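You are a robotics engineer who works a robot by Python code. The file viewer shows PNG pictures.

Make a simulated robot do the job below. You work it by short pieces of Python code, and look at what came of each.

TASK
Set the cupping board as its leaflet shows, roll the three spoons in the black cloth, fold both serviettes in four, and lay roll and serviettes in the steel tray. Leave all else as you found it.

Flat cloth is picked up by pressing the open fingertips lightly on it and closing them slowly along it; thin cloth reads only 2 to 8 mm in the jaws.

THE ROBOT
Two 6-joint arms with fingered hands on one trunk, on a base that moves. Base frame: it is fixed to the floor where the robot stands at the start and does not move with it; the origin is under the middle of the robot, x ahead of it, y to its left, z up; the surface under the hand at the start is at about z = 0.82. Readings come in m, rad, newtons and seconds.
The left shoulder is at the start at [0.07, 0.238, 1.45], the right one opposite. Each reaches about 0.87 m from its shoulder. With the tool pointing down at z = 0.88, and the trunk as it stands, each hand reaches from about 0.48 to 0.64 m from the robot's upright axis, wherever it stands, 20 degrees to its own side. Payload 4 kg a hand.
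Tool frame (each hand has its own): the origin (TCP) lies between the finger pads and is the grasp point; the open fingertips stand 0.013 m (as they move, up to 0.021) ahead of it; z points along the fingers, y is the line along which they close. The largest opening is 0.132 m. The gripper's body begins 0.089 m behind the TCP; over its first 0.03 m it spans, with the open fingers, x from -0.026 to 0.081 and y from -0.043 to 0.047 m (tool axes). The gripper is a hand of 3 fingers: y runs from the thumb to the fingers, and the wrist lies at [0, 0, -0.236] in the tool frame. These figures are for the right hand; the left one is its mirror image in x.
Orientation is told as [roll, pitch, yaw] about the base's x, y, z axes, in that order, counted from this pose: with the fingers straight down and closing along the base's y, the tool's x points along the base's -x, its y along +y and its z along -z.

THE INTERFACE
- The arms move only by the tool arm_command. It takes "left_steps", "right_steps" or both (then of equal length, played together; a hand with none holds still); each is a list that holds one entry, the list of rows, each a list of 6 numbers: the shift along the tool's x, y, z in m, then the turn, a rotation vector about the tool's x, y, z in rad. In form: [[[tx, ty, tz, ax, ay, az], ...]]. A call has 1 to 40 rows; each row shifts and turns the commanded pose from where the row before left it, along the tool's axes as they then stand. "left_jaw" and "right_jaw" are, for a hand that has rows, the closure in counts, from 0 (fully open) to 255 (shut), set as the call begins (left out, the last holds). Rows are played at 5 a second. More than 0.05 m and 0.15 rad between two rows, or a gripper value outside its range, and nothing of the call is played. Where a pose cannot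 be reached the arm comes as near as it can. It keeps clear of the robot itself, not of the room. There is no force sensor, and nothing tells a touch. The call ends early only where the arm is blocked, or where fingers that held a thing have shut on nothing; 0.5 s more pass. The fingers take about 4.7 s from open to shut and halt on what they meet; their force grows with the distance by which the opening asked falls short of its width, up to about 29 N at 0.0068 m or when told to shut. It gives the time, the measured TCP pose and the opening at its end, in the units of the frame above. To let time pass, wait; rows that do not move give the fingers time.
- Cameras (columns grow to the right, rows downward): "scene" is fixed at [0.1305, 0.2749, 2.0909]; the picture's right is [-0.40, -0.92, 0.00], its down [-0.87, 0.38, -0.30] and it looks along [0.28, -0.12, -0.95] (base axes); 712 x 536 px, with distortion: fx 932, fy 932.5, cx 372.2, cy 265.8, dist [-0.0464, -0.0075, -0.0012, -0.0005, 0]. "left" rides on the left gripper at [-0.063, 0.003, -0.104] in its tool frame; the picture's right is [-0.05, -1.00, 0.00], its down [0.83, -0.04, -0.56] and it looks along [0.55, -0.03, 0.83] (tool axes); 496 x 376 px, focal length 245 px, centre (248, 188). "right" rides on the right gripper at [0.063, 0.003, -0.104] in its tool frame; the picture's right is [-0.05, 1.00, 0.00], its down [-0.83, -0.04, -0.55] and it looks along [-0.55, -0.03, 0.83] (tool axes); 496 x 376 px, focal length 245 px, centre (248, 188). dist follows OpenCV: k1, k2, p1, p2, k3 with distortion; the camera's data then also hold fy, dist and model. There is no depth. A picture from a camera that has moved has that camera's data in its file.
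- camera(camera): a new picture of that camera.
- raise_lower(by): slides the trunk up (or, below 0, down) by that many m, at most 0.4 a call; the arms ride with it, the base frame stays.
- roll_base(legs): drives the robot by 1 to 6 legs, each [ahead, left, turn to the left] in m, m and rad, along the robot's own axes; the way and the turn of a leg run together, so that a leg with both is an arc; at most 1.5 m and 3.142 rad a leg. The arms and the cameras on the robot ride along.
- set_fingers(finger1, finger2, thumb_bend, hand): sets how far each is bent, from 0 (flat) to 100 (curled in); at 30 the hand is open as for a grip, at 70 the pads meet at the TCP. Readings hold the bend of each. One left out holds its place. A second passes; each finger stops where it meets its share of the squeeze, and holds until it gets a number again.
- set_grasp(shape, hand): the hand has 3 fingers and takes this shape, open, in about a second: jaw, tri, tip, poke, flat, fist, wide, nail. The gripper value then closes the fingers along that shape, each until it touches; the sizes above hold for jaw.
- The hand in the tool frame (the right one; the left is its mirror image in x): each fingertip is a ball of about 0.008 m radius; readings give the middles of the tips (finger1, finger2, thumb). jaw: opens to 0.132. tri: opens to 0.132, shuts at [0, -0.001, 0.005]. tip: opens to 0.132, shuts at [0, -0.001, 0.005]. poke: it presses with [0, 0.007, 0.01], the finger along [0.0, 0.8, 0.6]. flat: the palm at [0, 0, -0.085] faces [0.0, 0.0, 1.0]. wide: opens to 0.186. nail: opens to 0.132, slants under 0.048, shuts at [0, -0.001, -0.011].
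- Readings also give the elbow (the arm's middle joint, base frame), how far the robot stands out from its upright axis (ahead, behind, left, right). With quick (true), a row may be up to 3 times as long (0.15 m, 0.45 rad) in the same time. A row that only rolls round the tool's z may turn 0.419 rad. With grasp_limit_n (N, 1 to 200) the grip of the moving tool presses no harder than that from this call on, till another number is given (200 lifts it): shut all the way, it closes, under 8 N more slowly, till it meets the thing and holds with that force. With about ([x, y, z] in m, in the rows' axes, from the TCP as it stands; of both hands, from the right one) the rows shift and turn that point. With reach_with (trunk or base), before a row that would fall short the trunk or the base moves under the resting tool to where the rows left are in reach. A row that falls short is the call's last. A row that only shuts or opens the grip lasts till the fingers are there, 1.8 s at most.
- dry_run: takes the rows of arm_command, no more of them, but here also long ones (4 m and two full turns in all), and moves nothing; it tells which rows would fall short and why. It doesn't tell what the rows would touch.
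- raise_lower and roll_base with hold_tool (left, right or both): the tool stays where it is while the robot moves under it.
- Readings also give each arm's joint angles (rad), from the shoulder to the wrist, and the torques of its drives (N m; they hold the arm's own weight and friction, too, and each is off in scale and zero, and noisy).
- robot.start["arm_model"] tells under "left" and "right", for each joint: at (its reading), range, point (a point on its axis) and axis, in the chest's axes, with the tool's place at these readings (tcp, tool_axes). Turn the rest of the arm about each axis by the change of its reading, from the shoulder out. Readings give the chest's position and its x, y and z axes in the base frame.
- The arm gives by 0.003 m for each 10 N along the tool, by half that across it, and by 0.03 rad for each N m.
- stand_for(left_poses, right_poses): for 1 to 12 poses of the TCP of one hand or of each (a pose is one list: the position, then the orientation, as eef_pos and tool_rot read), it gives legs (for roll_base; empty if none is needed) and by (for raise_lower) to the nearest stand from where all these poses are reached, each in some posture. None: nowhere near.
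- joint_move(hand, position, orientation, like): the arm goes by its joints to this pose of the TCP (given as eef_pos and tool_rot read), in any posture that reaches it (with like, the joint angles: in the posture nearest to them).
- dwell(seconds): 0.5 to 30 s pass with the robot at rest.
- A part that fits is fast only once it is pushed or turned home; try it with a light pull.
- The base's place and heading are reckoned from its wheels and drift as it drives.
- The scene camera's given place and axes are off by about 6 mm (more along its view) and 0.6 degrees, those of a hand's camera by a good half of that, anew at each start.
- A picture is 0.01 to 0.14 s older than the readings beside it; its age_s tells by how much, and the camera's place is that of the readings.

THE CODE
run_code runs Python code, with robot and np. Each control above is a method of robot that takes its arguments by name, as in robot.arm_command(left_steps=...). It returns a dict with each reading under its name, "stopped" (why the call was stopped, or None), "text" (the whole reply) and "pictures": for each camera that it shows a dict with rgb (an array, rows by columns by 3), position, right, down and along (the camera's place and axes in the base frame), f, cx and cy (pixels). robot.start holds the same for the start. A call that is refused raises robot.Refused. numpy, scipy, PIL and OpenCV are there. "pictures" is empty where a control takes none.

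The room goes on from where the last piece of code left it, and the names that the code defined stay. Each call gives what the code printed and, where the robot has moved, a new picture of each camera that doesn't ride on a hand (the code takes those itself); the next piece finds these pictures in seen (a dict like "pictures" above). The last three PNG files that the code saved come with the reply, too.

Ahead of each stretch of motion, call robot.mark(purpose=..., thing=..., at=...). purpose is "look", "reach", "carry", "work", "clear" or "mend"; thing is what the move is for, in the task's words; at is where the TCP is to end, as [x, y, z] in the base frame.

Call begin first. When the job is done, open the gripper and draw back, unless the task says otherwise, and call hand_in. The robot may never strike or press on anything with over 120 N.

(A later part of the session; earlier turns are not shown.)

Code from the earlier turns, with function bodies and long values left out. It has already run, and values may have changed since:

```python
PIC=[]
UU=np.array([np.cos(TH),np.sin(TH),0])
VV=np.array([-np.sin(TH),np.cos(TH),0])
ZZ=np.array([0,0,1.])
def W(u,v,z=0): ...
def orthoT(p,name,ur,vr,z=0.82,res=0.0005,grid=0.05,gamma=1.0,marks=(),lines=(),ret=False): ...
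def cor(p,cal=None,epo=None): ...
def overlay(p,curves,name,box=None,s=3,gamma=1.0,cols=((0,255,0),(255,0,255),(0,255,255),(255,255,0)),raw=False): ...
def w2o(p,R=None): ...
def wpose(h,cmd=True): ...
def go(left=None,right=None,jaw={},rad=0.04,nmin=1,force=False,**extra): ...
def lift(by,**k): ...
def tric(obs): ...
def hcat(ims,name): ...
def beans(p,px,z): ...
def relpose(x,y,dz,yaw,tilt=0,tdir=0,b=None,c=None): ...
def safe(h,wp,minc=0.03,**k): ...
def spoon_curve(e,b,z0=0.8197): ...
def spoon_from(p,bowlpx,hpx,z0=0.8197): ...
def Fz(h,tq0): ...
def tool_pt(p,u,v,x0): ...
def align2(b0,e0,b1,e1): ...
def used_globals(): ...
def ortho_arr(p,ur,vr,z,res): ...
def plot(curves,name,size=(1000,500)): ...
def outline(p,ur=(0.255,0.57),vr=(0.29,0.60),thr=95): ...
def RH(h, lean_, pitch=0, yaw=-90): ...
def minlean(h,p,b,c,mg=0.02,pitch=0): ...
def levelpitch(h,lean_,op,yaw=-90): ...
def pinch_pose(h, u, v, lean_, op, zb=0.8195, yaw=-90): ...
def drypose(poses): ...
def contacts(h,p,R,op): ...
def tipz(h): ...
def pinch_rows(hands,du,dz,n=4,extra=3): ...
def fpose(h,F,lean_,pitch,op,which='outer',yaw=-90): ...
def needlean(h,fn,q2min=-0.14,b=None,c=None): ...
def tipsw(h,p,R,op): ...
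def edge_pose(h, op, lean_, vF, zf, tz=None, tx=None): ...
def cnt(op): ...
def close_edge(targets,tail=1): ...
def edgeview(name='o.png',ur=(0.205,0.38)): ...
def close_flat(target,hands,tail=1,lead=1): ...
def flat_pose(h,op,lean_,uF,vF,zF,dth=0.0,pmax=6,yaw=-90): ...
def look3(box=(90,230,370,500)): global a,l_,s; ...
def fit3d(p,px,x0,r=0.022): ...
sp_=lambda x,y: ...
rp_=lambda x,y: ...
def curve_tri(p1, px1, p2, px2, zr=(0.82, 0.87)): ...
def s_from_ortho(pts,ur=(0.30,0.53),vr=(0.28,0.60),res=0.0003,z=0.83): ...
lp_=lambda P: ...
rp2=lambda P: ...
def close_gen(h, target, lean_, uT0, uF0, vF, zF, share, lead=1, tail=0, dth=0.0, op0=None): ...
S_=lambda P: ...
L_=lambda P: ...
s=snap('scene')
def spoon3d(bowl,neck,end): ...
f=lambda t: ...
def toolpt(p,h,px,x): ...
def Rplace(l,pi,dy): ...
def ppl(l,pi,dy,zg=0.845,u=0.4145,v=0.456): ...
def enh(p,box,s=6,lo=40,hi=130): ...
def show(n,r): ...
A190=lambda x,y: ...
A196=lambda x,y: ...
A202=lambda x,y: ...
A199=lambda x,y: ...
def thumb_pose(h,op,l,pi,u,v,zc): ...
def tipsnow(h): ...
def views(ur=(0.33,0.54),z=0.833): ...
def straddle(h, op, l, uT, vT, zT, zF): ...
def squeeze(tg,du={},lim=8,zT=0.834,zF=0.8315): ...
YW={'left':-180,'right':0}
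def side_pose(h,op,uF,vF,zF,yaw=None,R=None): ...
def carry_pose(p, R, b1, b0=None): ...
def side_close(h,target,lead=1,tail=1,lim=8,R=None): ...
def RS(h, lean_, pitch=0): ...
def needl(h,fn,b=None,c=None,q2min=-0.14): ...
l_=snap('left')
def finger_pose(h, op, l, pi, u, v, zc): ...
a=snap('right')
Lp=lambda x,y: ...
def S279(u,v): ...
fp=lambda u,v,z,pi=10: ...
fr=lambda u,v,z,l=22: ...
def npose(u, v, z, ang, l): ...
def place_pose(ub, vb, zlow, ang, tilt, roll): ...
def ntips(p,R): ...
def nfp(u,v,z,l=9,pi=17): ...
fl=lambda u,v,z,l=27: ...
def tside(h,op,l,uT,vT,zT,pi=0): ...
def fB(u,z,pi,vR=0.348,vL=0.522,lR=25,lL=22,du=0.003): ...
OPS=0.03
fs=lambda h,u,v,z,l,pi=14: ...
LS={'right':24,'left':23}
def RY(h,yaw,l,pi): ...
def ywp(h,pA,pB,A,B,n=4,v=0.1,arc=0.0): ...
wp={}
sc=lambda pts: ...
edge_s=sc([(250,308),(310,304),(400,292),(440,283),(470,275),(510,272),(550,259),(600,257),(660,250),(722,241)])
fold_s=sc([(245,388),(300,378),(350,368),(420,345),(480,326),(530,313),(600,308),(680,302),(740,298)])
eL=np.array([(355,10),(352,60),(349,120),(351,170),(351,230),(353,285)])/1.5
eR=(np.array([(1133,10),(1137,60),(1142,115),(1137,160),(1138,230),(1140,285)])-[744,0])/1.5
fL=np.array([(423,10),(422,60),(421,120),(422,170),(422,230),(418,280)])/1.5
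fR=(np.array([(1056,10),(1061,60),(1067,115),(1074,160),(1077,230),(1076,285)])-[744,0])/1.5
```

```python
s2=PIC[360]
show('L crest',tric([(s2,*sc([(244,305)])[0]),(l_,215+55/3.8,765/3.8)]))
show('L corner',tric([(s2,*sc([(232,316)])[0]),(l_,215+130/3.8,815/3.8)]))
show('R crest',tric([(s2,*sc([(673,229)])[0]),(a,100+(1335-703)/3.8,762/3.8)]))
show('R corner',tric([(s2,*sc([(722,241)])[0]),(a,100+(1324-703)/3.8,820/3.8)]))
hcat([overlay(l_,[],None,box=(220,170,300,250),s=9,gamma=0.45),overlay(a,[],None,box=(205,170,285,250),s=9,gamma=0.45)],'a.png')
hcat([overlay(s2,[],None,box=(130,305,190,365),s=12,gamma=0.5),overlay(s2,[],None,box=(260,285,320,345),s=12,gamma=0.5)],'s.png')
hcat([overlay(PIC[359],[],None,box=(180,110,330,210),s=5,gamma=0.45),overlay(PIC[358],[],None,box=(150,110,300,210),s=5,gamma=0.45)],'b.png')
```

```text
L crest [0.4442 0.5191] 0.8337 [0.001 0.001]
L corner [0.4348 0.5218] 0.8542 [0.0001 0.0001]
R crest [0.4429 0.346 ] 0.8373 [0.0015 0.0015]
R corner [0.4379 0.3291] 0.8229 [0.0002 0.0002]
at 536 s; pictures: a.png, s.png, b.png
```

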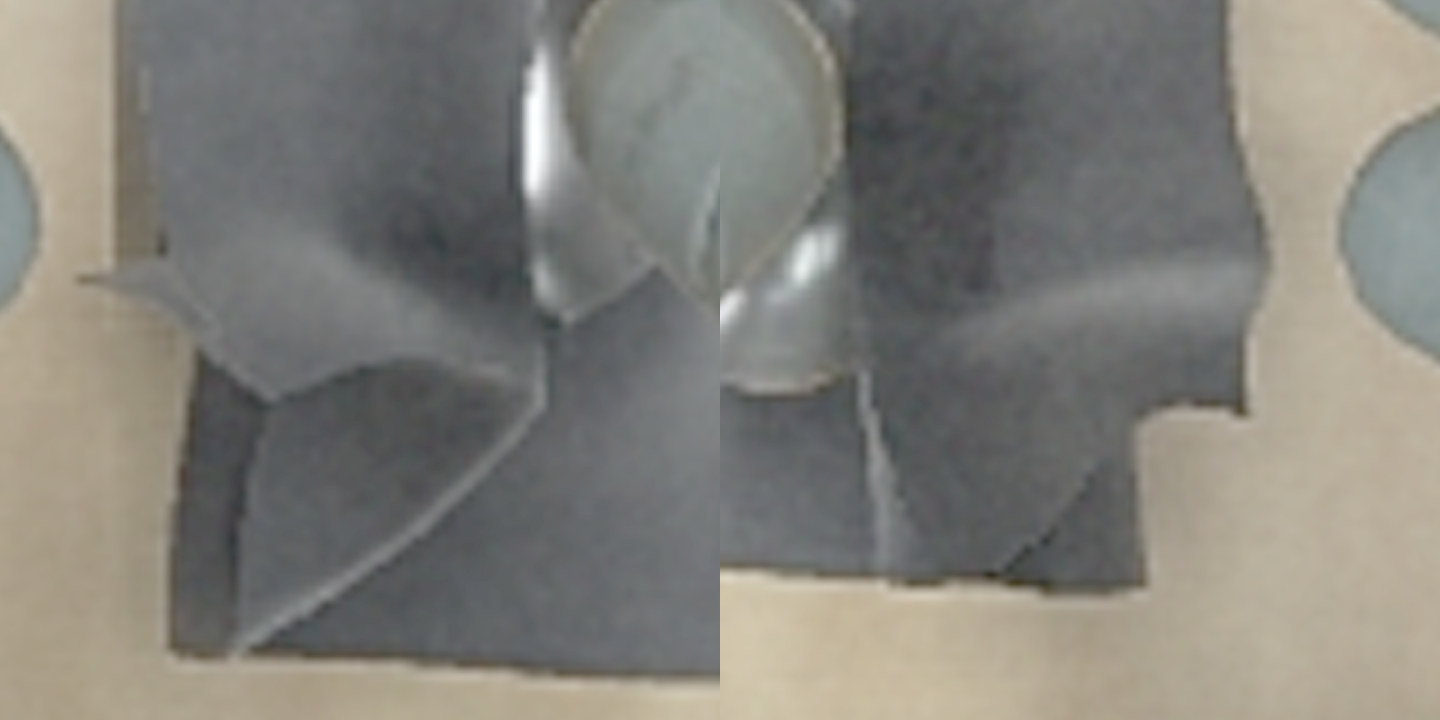

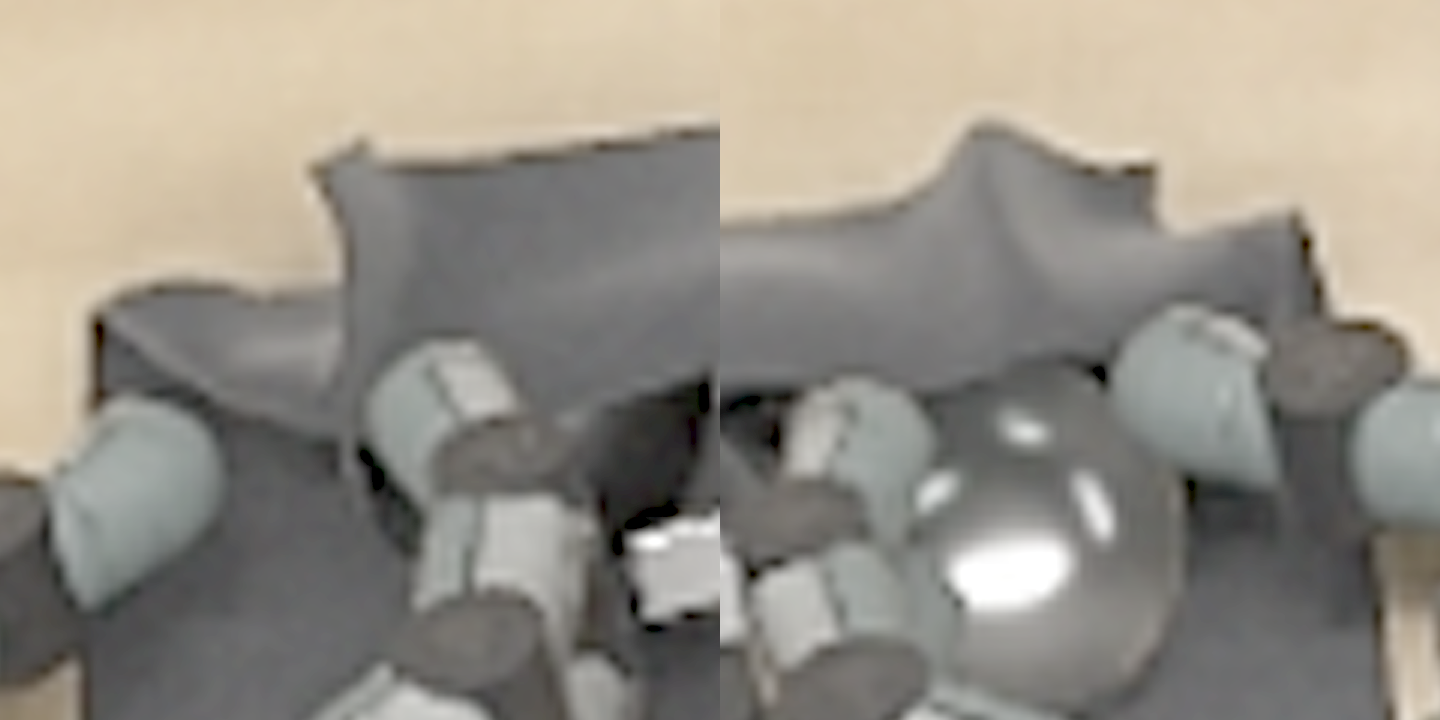

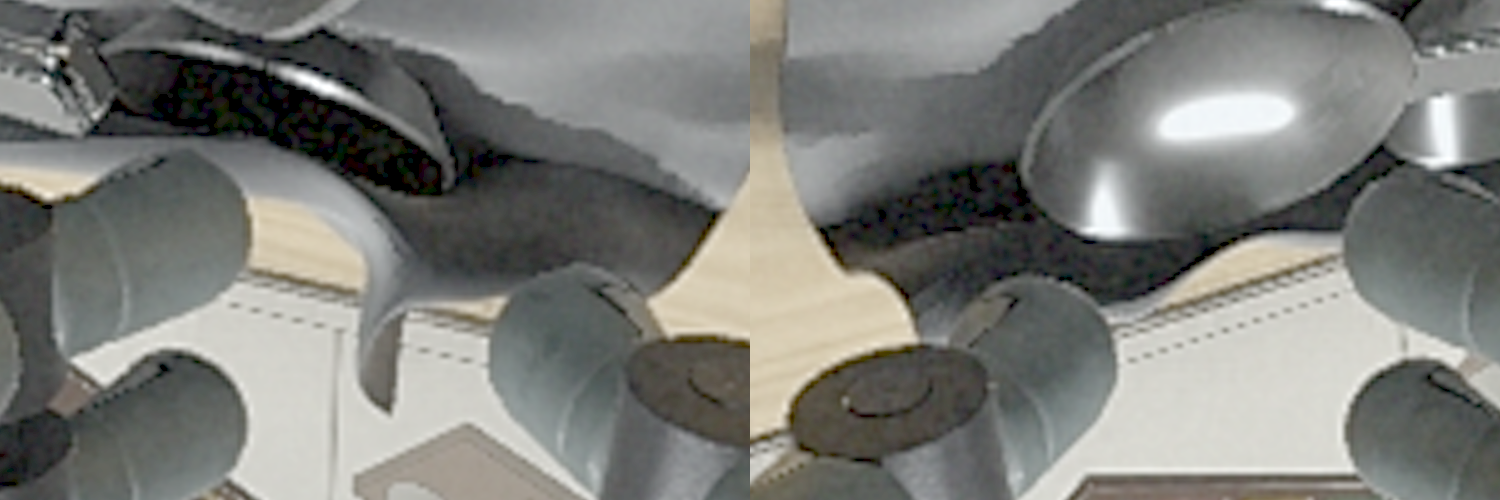

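```python
VB={'right':0.346,'left':0.513}; ZB0={'right':0.8288,'left':0.830}; LS={'right':21,'left':20}
wp={}
for h in VB:
    print(h,needl(h,lambda l:fs(h,0.44,VB[h],0.83,l,19)))
    wp[h]=[(*fs(h,0.460,VB[h],0.838,LS[h],18),0.06),(*fs(h,0.457,VB[h],ZB0[h],LS[h],19),0.03),(*fs(h,0.441,VB[h],ZB0[h],LS[h],19),0.018)]
    safe(h,wp[h],op=0.03,rad=0.004)
r=go(left=wp['left'],right=wp['right'],rad=0.004)
print(tipsnow('left'),tipsnow('right'))
look3((90,230,370,500))
```

```text
right 20.0
Traceback (most recent call last):
  File "code291", line 6, in <module>
    safe(h,wp[h],op=0.03,rad=0.004)
    ~~~~^^^^^^^^^^^^^^^^^^^^^^^^^^^
  File "code90", line 19, in safe
    q=aik(h,p,R,b,c); assert q is not None,('unreachable',uv(p),p[2])
                             ^^^^^^^^^^^^^
AssertionError: ('unreachable', array([0.4393, 0.3554]), np.float64(0.8483263438757266))
at 536 s; pictures: none, as the robot has not moved
```

```python
r=lift(-0.024)
wp={}
for h in VB:
    print(h,needl(h,lambda l:fs(h,0.44,VB[h],0.83,l,19)))
    wp[h]=[(*fs(h,0.460,VB[h],0.836,LS[h]+1,18),0.05),(*fs(h,0.457,VB[h],ZB0[h],LS[h]+1,19),0.03),(*fs(h,0.441,VB[h],ZB0[h],LS[h]+1,19),0.018)]
    safe(h,wp[h],op=0.03,rad=0.004)
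r=go(left=wp['left'],right=wp['right'],rad=0.004)
print(tipsnow('left'),tipsnow('right'))
look3((90,230,370,500))
```

```text
trunk 1.4559 None [-0.901, 0.039]
right 21.5
right rows 8 margin 0.04 leaflet (0.067, 'f1', [0.438, 0.355])
left 20.0
left rows 7 margin 0.04 leaflet (0.037, 'f1', [0.436, 0.504])
  left at [0.5076 0.4366 0.8458] err mm [ 0.6 -0.4 -0.2] deg 0.22 open 0.0301 bend [61.0, 61.0, 61.0] cz 1.456
  right at [0.4829 0.2904 0.8455] err mm [ 0.2 -0.2  0.6] deg 0.21 open 0.0286 bend [61.0, 61.0, 62.0] cz 1.456
[(np.float64(0.4438), np.float64(0.4902), np.float64(0.8379)), (np.float64(0.4401), np.float64(0.5129), np.float64(0.8307)), (np.float64(0.398), np.float64(0.5018), np.float64(0.8505))] [(np.float64(0.4437), np.float64(0.368), np.float64(0.8376)), (np.float64(0.4408), np.float64(0.3458), np.float64(0.8288)), (np.float64(0.3984), np.float64(0.3568), np.float64(0.8489))]
pic right 364
pic left 365
pic scene 366
at 539 s; pictures: scene, a.png, s.png
```

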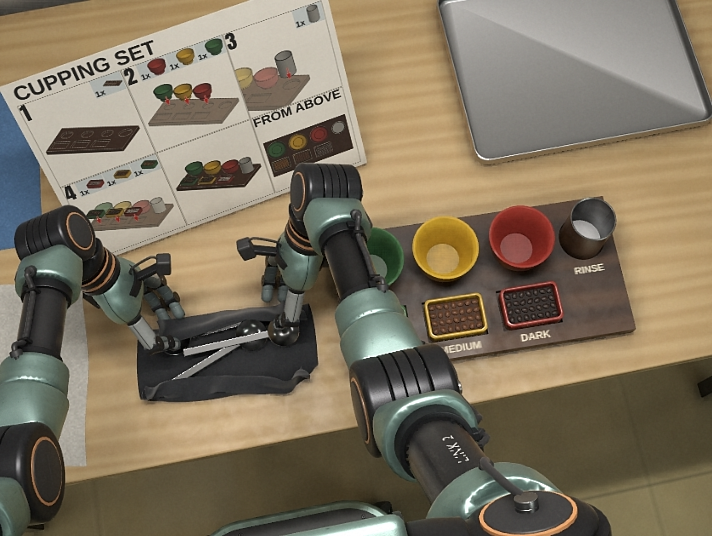

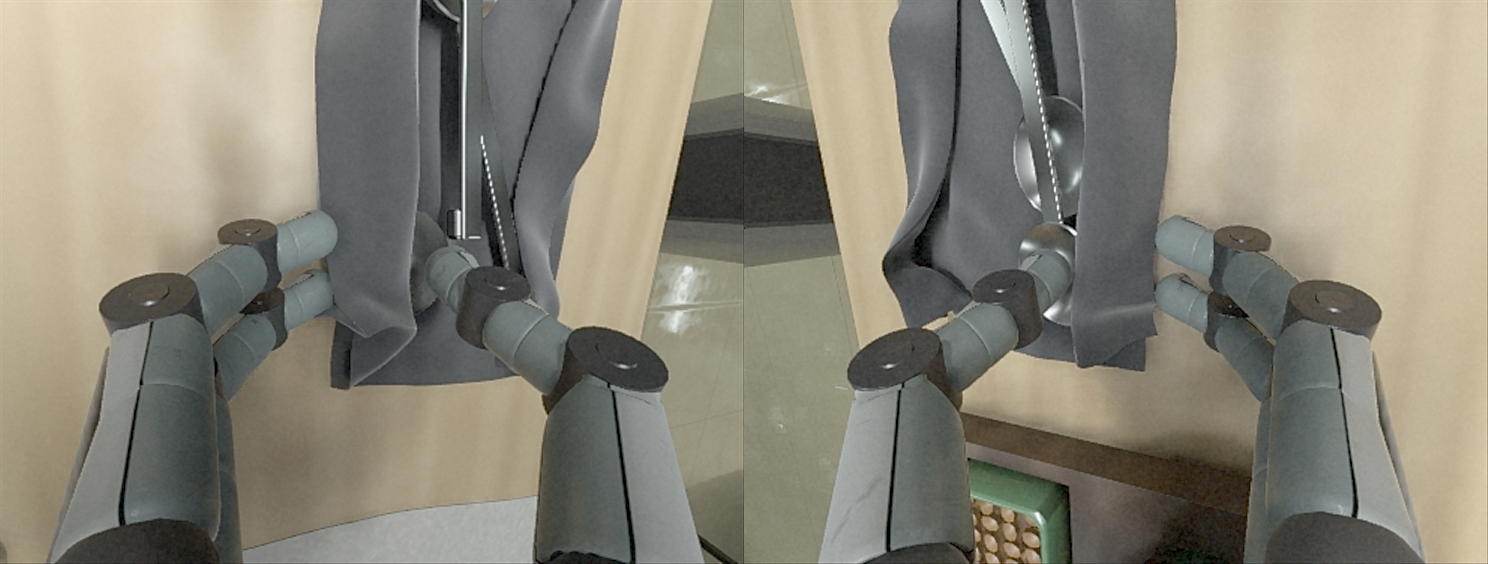

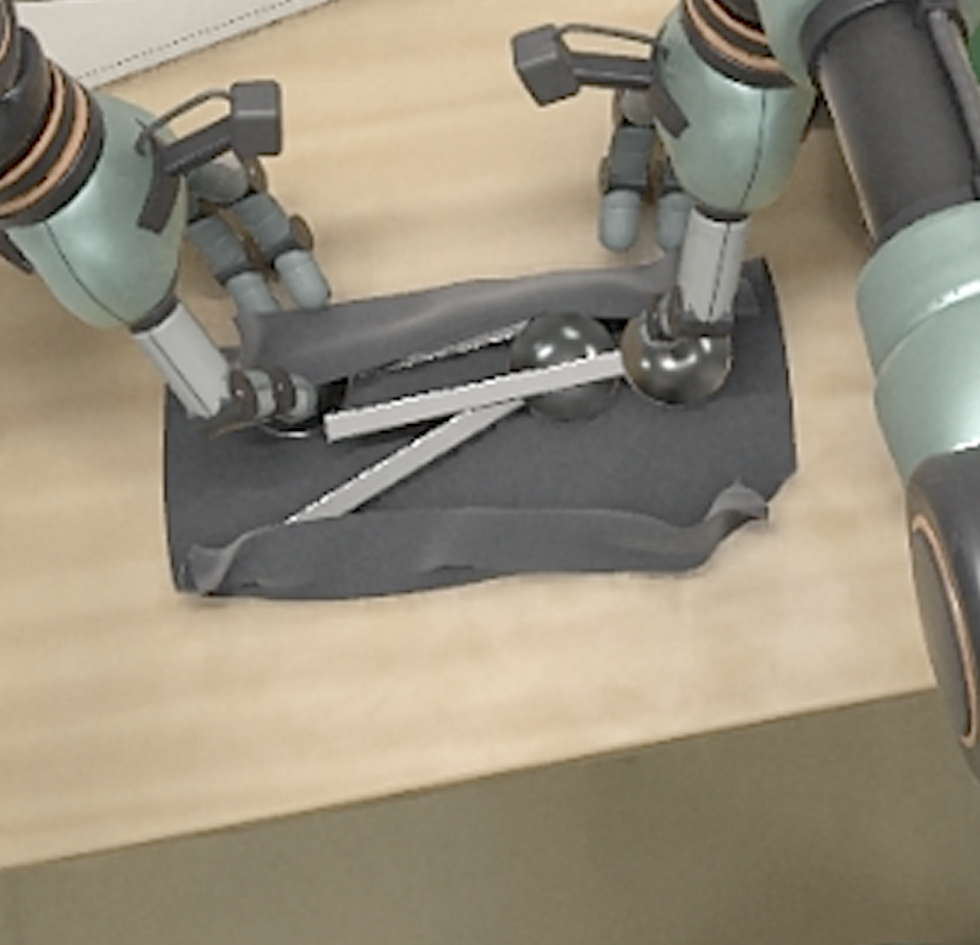

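```python
wp={h:[(*fs(h,0.437,VB[h],0.834,LS[h]+1,19),0.015),(*fs(h,0.433,VB[h],0.843,LS[h]+1.5,18),0.015),(*fs(h,0.428,VB[h],0.848,LS[h]+2,17),0.015)] for h in VB}
for h in VB: safe(h,wp[h],op=0.03,rad=0.003)
r=go(left=wp['left'],right=wp['right'],rad=0.003)
print(tipsnow('left'),tipsnow('right'))
look3((90,230,370,500))
```

```text
right rows 8 margin 0.03 leaflet (0.083, 'f1', [0.42, 0.355])
left rows 8 margin 0.04 leaflet (0.052, 'f1', [0.42, 0.504])
  left at [0.4938 0.4394 0.8637] err mm [0.1 0.  0.2] deg 0.17 open 0.0306 bend [61.0, 61.0, 61.0] cz 1.4559
  right at [0.4693 0.2925 0.8641] err mm [-0.1 -0.2  0.5] deg 0.26 open 0.0286 bend [61.0, 61.0, 62.0] cz 1.4559
[(np.float64(0.4307), np.float64(0.4904), np.float64(0.8564)), (np.float64(0.4279), np.float64(0.5129), np.float64(0.8476)), (np.float64(0.3844), np.float64(0.5019), np.float64(0.8672))] [(np.float64(0.4305), np.float64(0.3679), np.float64(0.8573)), (np.float64(0.4278), np.float64(0.3458), np.float64(0.848)), (np.float64(0.3848), np.float64(0.3567), np.float64(0.8667))]
pic right 367
pic left 368
pic scene 369
at 541 s; pictures: scene, a.png, s.png
```

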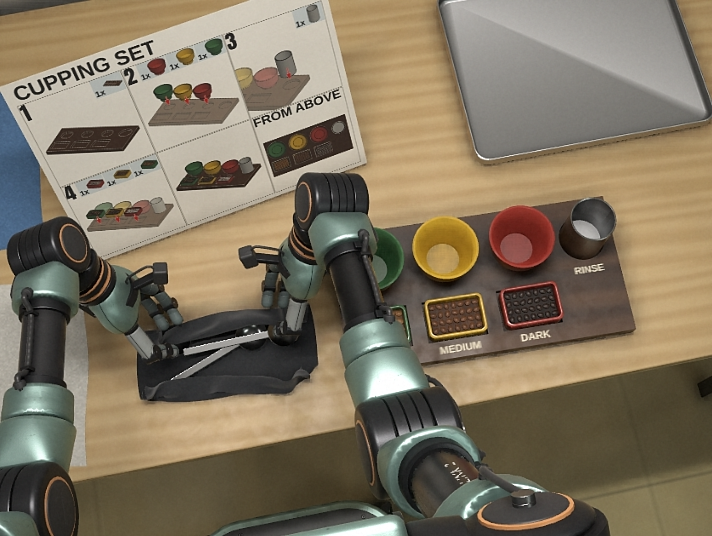

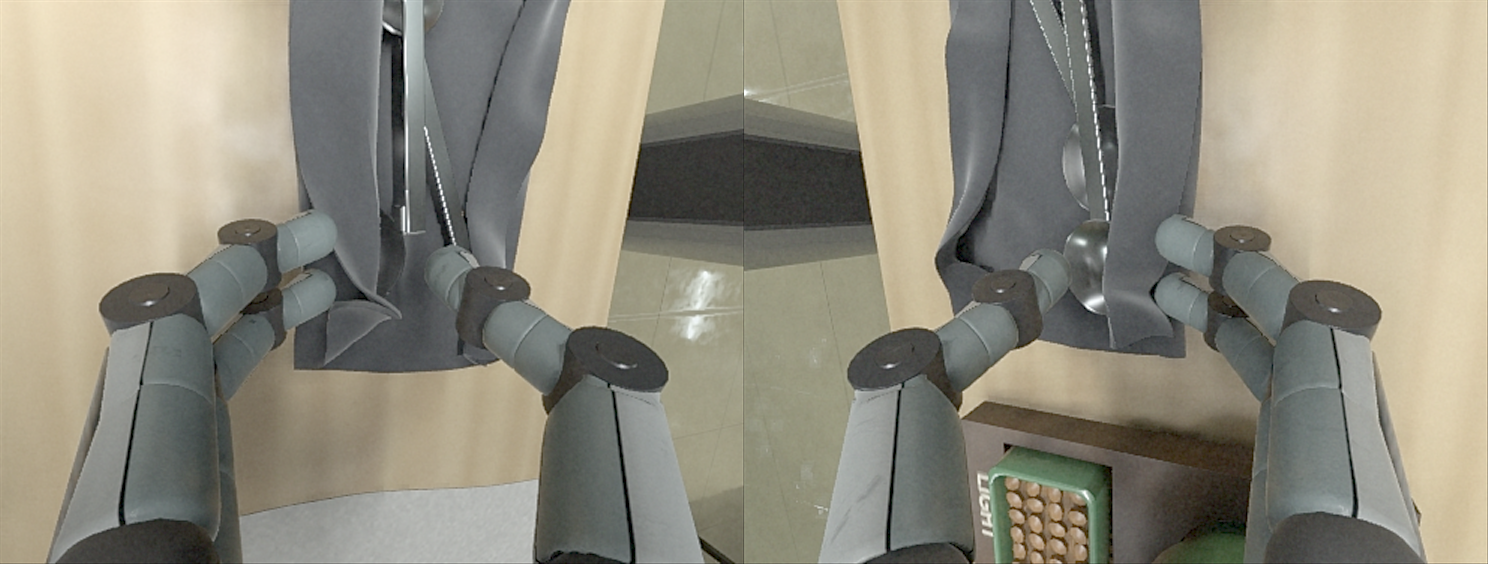

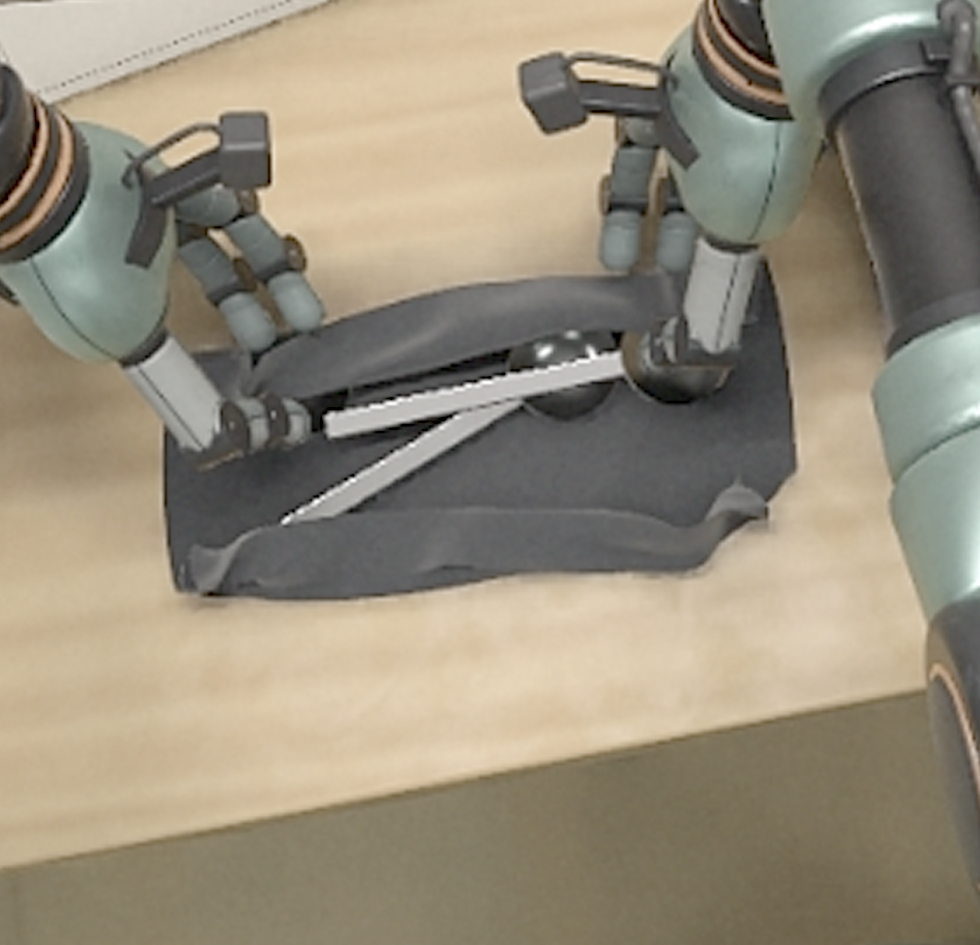

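```python
wp={h:[(*fs(h,0.402,VB[h],0.8485,LS[h]+4,14),0.022)] for h in VB}
for h in VB: safe(h,wp[h],op=0.03,rad=0.003)
r=go(left=wp['left'],right=wp['right'],rad=0.003)
print(tipsnow('left'),tipsnow('right'))
look3((90,230,370,500))
```

```text
right rows 7 margin 0.03 leaflet (0.107, 'f1', [0.405, 0.355])
left rows 7 margin 0.04 leaflet (0.075, 'f1', [0.405, 0.504])
  left at [0.4667 0.444  0.8631] err mm [-0.7 -0.  -0.1] deg 0.33 open 0.0304 bend [61.0, 61.0, 61.0] cz 1.4559
  right at [0.4422 0.2966 0.8637] err mm [-0.8 -0.1  0.3] deg 0.50 open 0.0286 bend [61.0, 61.0, 62.0] cz 1.4559
[(np.float64(0.4044), np.float64(0.4907), np.float64(0.8578)), (np.float64(0.4019), np.float64(0.5128), np.float64(0.8481)), (np.float64(0.3575), np.float64(0.5021), np.float64(0.8657))] [(np.float64(0.4042), np.float64(0.3675), np.float64(0.8586)), (np.float64(0.4018), np.float64(0.3458), np.float64(0.8485)), (np.float64(0.358), np.float64(0.3565), np.float64(0.8653))]
pic right 370
pic left 371
pic scene 372
at 543 s; pictures: scene, a.png, s.png
```

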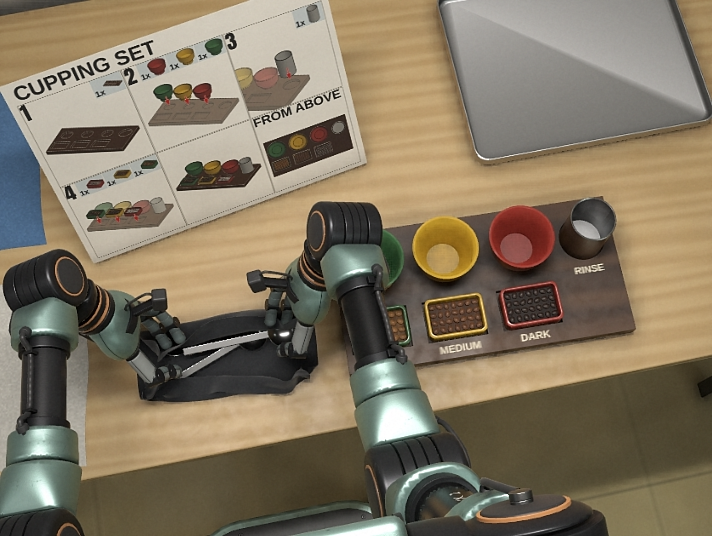

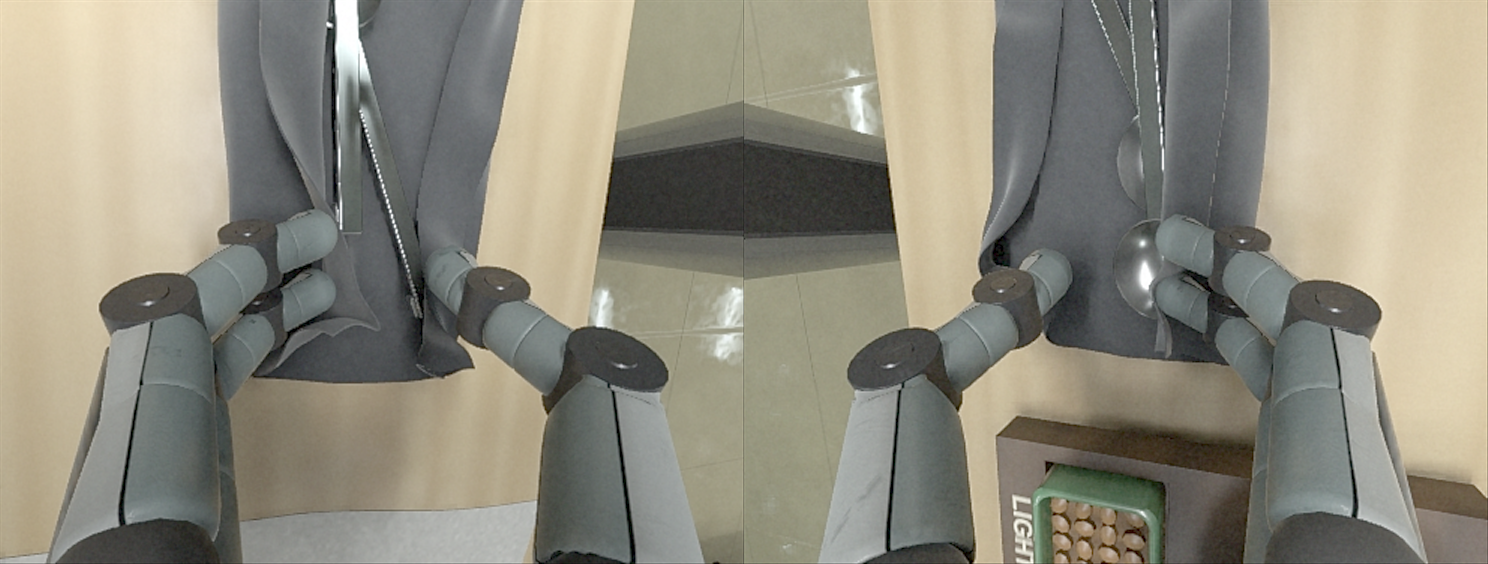

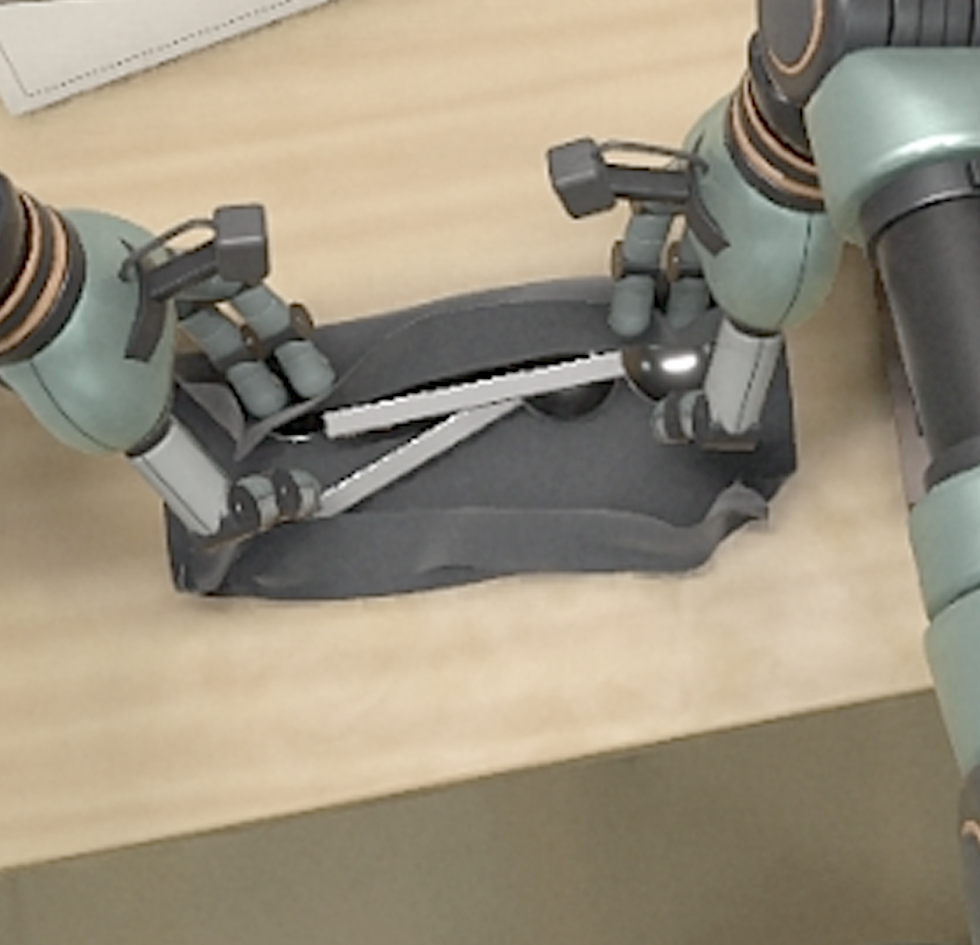

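```python
edge_s=sc([(300,410),(335,390),(365,355),(400,325),(450,310),(520,300),(570,301),(612,304)])
eL=np.array([(322,208),(300,178),(282,145),(269,115),(260,70),(260,30),(260,2)])/1.5
eR=(np.array([(1229,2),(1229,50),(1228,100),(1222,160),(1212,215)])-[744,0])/1.5
print(curve_tri(l_,eL,s,edge_s)); print(curve_tri(a,eR,s,edge_s))
hcat([overlay(l_,[],None,box=(130,0,315,260),s=3.8,gamma=0.45),overlay(a,[],None,box=(190,0,375,260),s=3.8,gamma=0.45)],'a.png')
```

```text
[[0.4004 0.4834 0.8535 0.1   ]
 [0.4078 0.4744 0.8545 0.1   ]
 [0.4135 0.4651 0.856  0.1   ]
 [0.4174 0.4574 0.8585 0.1   ]
 [0.4199 0.4445 0.8555 0.    ]
 [0.4198 0.4348 0.858  0.1   ]
 [0.4198 0.4274 0.8575 0.    ]]
[[0.4193 0.4355 0.8605 0.    ]
 [0.4195 0.4236 0.858  0.    ]
 [0.4194 0.4099 0.8565 0.1   ]
 [0.4177 0.3933 0.849  0.1   ]
 [0.4144 0.3753 0.844  0.2   ]]
at 543 s; pictures: a.png
```

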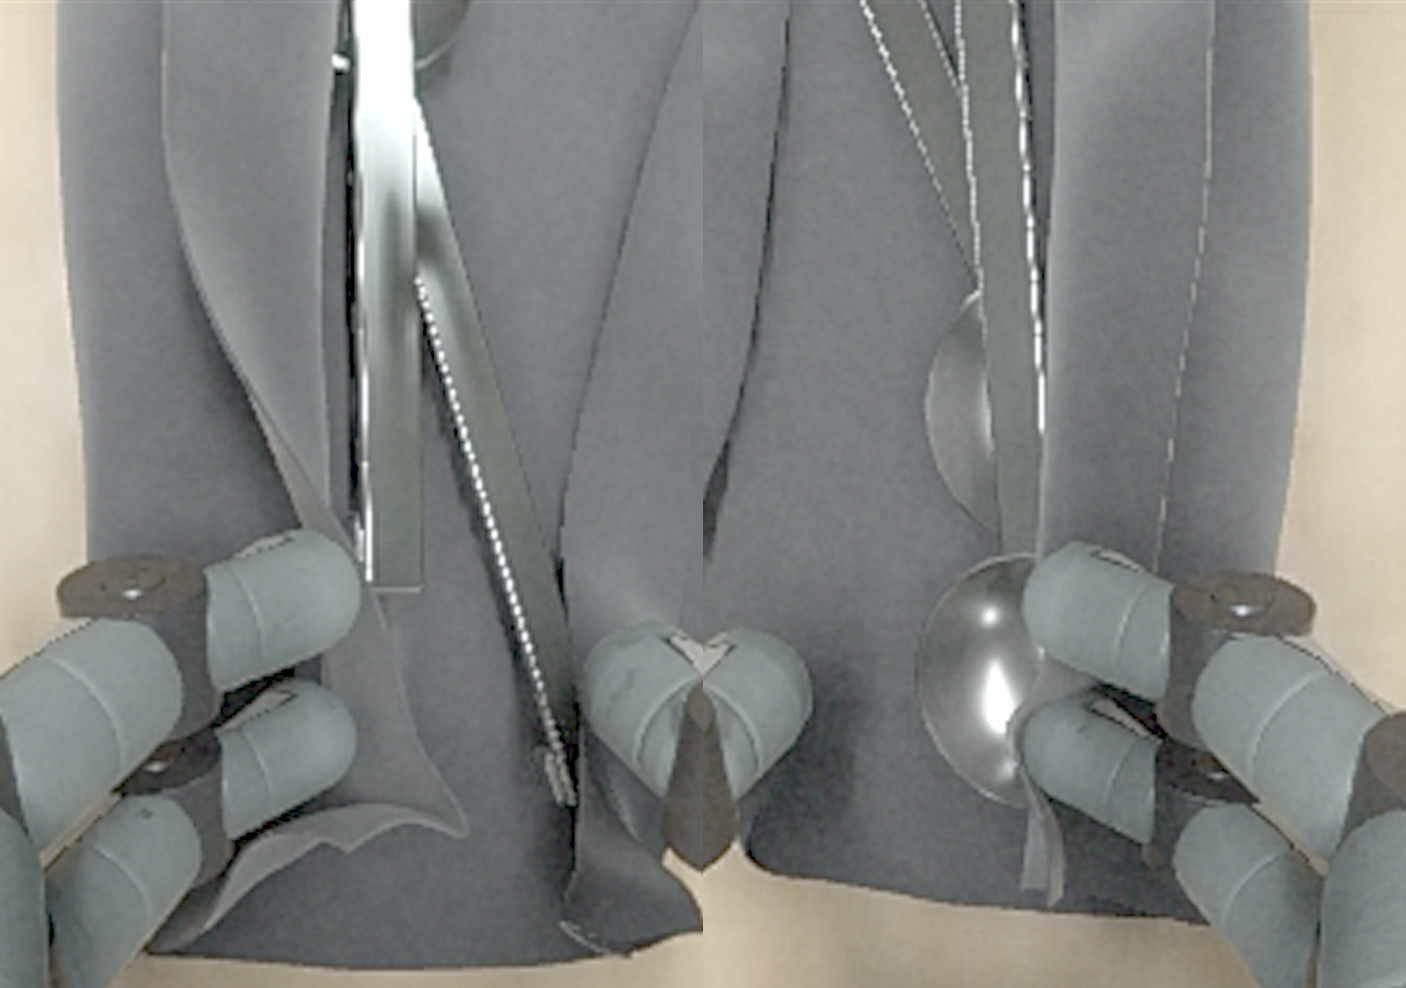

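```python
print([needl('left',lambda l:fs('left',u,v,0.85,l,14)) for u,v in ((0.386,0.511),(0.436,0.455),(0.385,0.453))],[needl('right',lambda l:fs('right',u,v,0.85,l,14)) for u,v in ((0.386,0.346),(0.44,0.365),(0.385,0.375))])
wl=[(*fs('left',0.386,0.511,0.8475,26,14),0.025),(*fs('left',0.408,0.502,0.862,28,14),0.06),(*fs('left',0.440,0.466,0.858,34,14),0.06),(*fs('left',0.437,0.455,0.850,36,14),0.03),(*fs('left',0.384,0.453,0.849,40,14),0.03)]
wr=[(*fs('right',0.386,0.346,0.8475,26,14),0.025),(*fs('right',0.398,0.345,0.868,26,14),0.05),(*fs('right',0.442,0.350,0.866,25,14),0.05)]
safe('left',wl,op=0.03,rad=0.006); safe('right',wr,op=0.03,rad=0.006)
r=go(left=wl,right=wr,rad=0.006)
print(tipsnow('left'),tipsnow('right'))
look3((90,230,370,500))
```

```text
[25.0, 37.0, 40.0] [26.5, 28.5, 33.5]
left rows 20 margin 0.03 leaflet (0.074, 'f1', [0.419, 0.453])
right rows 10 margin 0.03 leaflet (0.103, 'f1', [0.422, 0.359])
  left at [0.4407 0.3911 0.8656] err mm [-0.1  0.5 -0.2] deg 0.28 open 0.0304 bend [61.0, 61.0, 61.0] cz 1.4559
  right at [0.4836 0.2939 0.8808] err mm [ 0.5 -0.2 -0.1] deg 0.21 open 0.0286 bend [61.0, 61.0, 62.0] cz 1.4559
[(np.float64(0.3878), np.float64(0.4342), np.float64(0.8639)), (np.float64(0.3839), np.float64(0.4527), np.float64(0.8487)), (np.float64(0.3402), np.float64(0.4441), np.float64(0.8689))] [(np.float64(0.4442), np.float64(0.3715), np.float64(0.8761)), (np.float64(0.4418), np.float64(0.3498), np.float64(0.866)), (np.float64(0.398), np.float64(0.3605), np.float64(0.8828))]
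pic right 373
pic left 374
pic scene 375
at 547 s; pictures: scene, a.png, s.png
```

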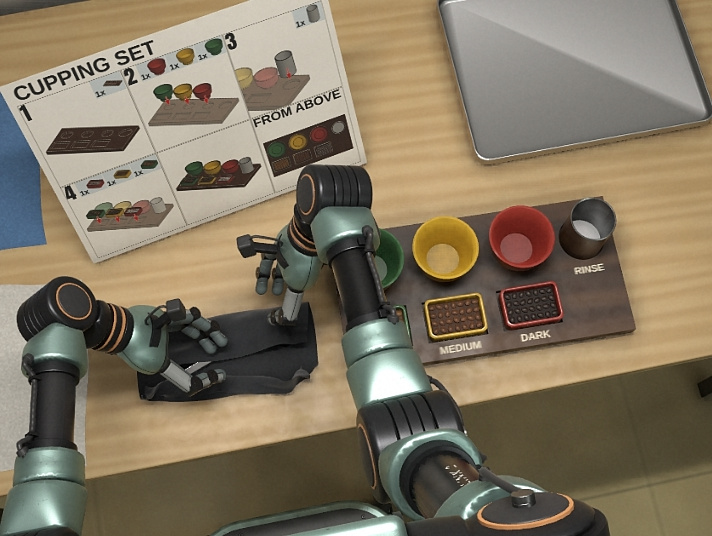

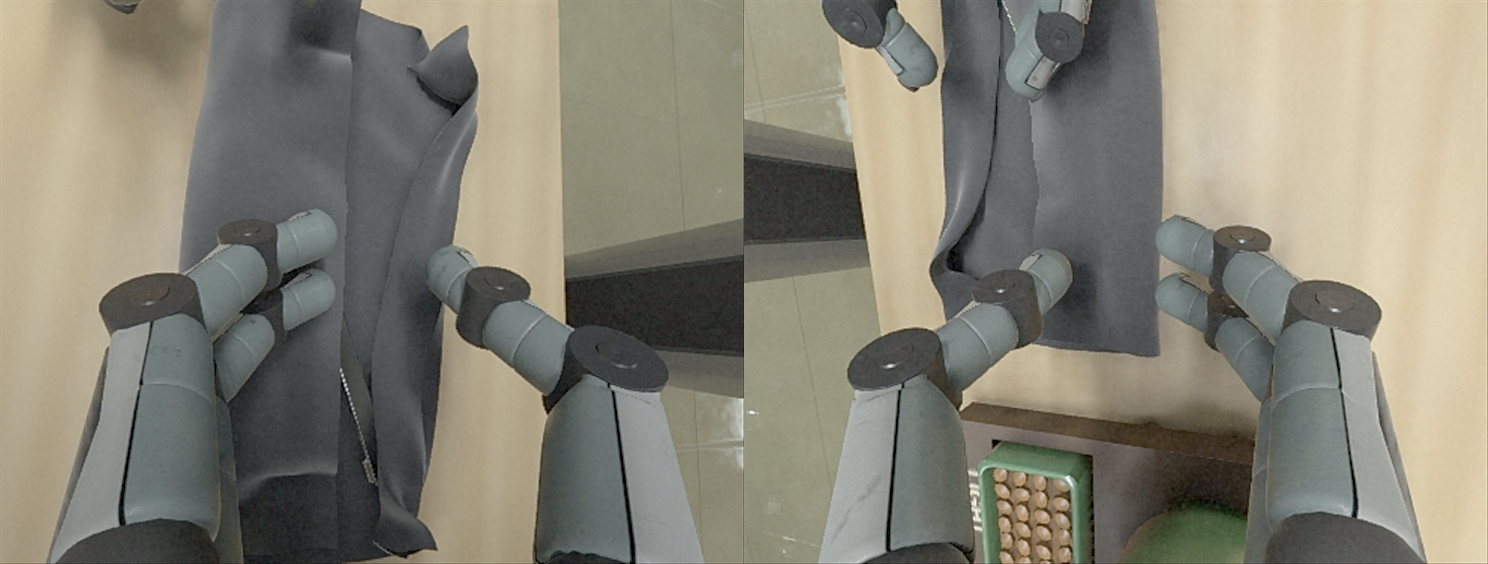

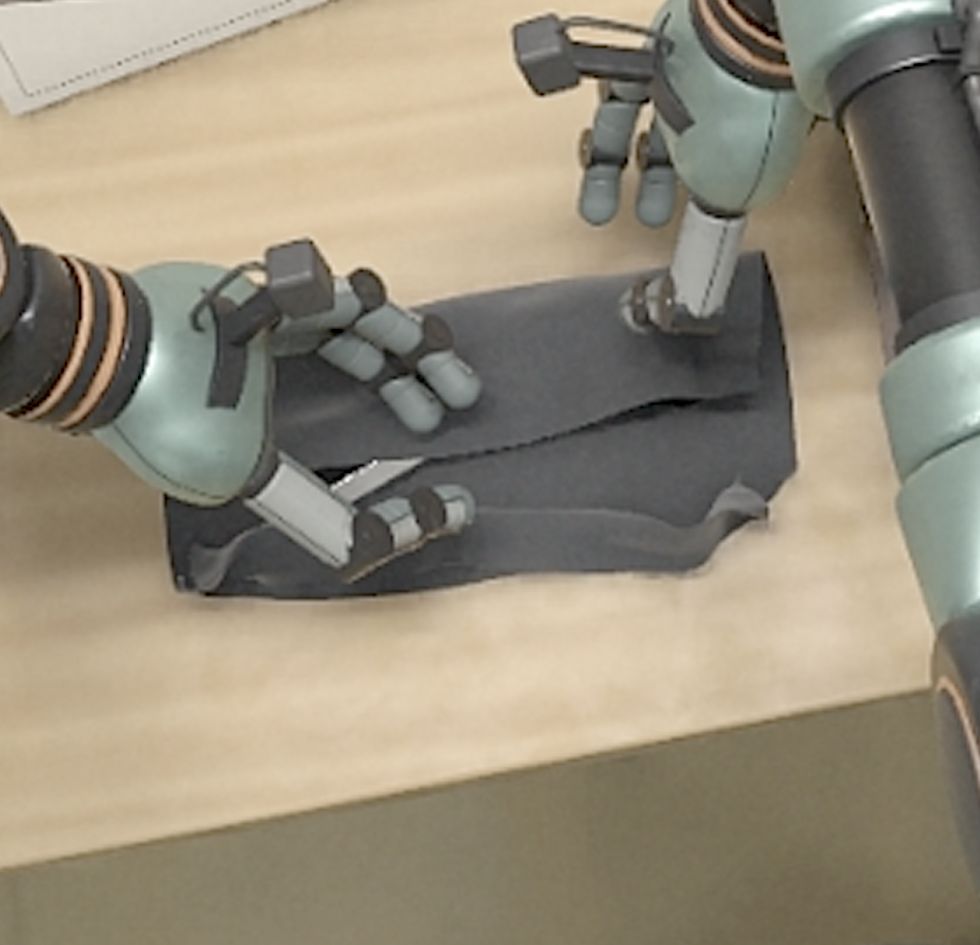

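```python
tg={'right':W(0.33,0.335,0.885),'left':W(0.342,0.545,0.885)}
print({h:needl(h,lambda l:(tg[h]-0.04*ZZ,RH(h,l,0))) for h in tg})
wl=[(wpose('left')[0]+0.02*ZZ+0.01*VV-0.004*UU,RH('left',37,12),0.08),(tg['left'],RH('left',18,0),0.12)]
wr=[(tg['right'],RH('right',24,0),0.1)]
safe('left',wl,op=0.03,rad=0.015); safe('right',wr,op=0.03)
robot.mark(purpose="reach",thing="black cloth, near flap",at=[float(x) for x in w2o(tg['right']-0.04*ZZ)])
r=go(left=wl,right=wr,rad=0.015)
look3((90,230,370,500))
orthoT(cor(s),'s.png',(0.28,0.46),(0.29,0.60),z=0.835,res=0.00025,grid=0.01,gamma=0.5)
```

```text
{'right': 24.5, 'left': 17.0}
left rows 7 margin 0.02 leaflet (0.125, 'f1', [0.363, 0.451])
right rows 6 margin 0.01 leaflet (0.115, 'f1', [0.411, 0.356])
  left at [0.4352 0.4914 0.8857] err mm [0.6 0.4 0.7] deg 0.31 open 0.0304 bend [61.0, 61.0, 61.0] cz 1.4559
  right at [0.3881 0.2855 0.8859] err mm [-0.3 -0.2  0.9] deg 0.23 open 0.0286 bend [61.0, 61.0, 62.0] cz 1.4559
pic right 376
pic left 377
pic scene 378
at 549 s; pictures: scene, a.png, s.png
```

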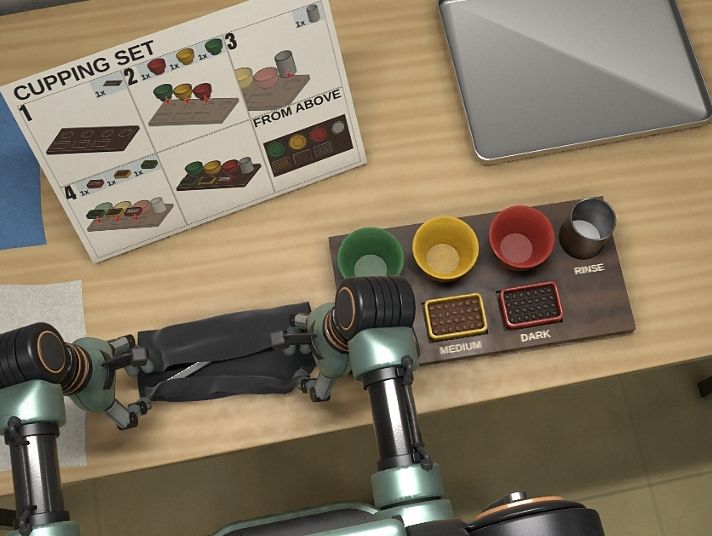

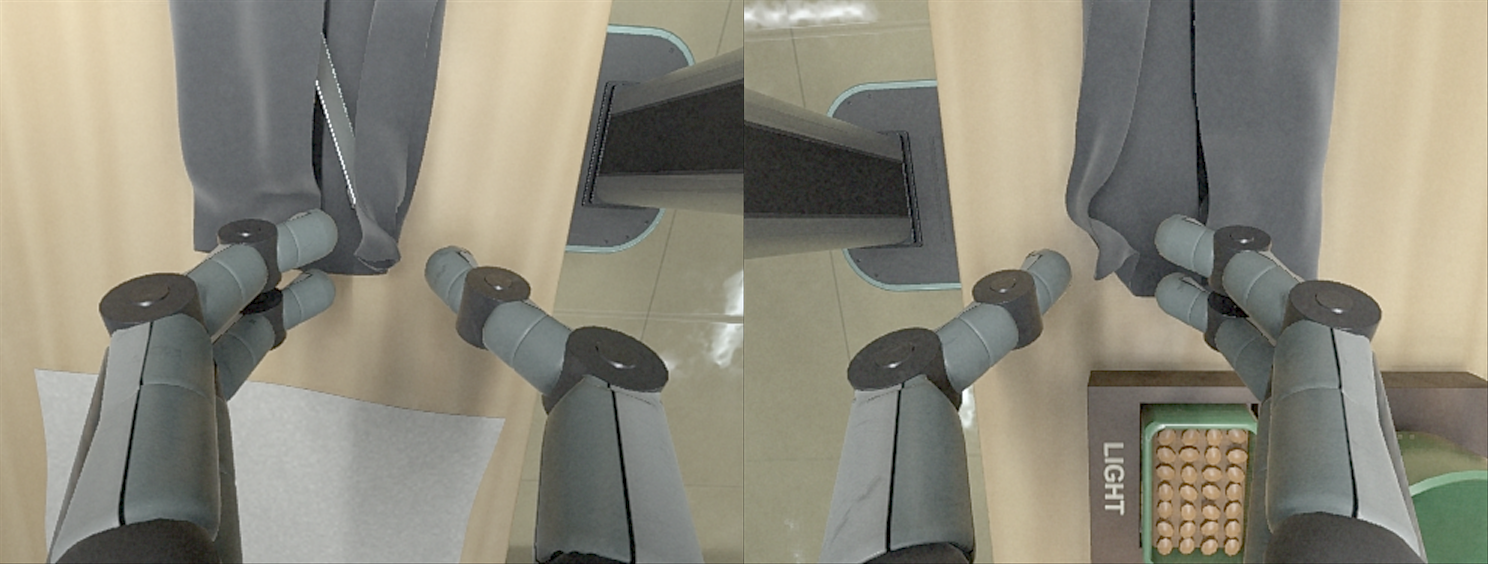

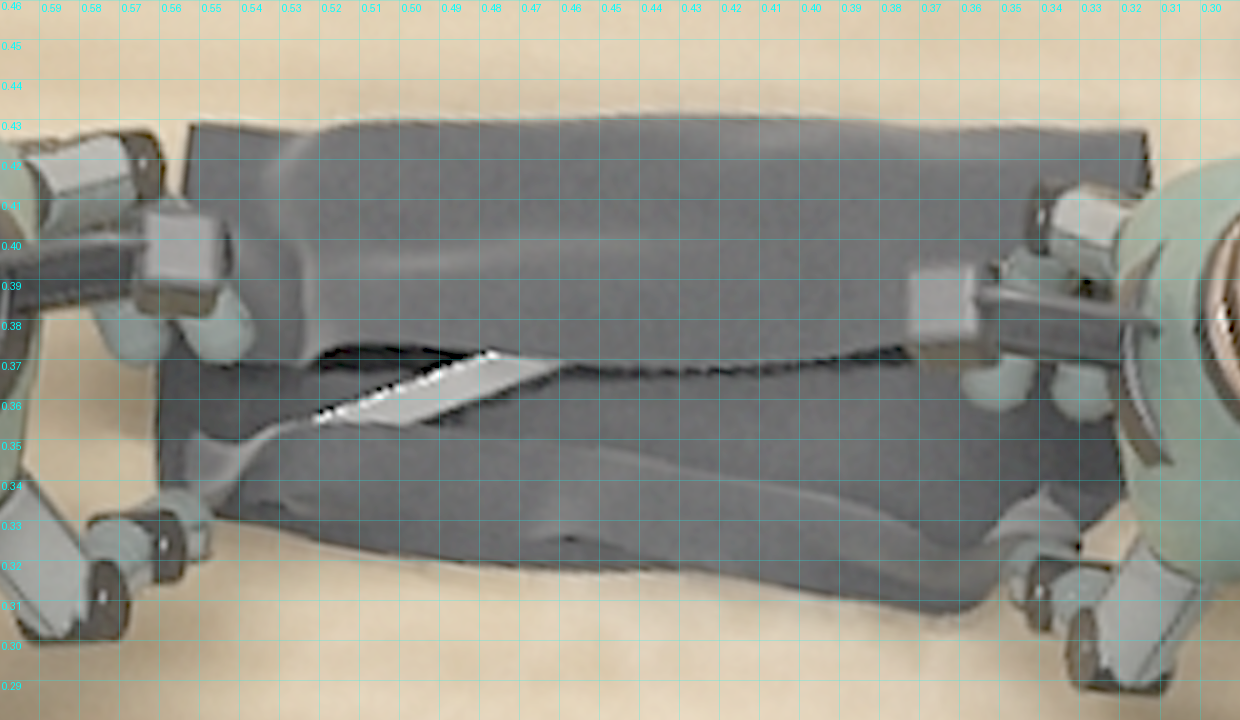

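```python
hcat([overlay(a,[],None,box=(200,110,290,210),s=6,gamma=0.45),overlay(PIC[374],[],None,box=(250,0,340,100),s=6,gamma=0.45),overlay(PIC[310],[],None,box=(20,120,155,270),s=4,gamma=0.45)],'a.png')
hcat([overlay(l_,[],None,box=(205,110,295,210),s=6,gamma=0.45),overlay(PIC[374],[],None,box=(225,276,315,376),s=6,gamma=0.45),overlay(PIC[338],[],None,box=(150,210,240,310),s=6,gamma=0.45)],'b.png')
hcat([overlay(PIC[339],[],None,box=(270,350,330,410),s=10,gamma=0.5),overlay(PIC[339],[],None,box=(125,360,185,420),s=10,gamma=0.5)],'s.png')
```

```text
at 549 s; pictures: a.png, b.png, s.png
```

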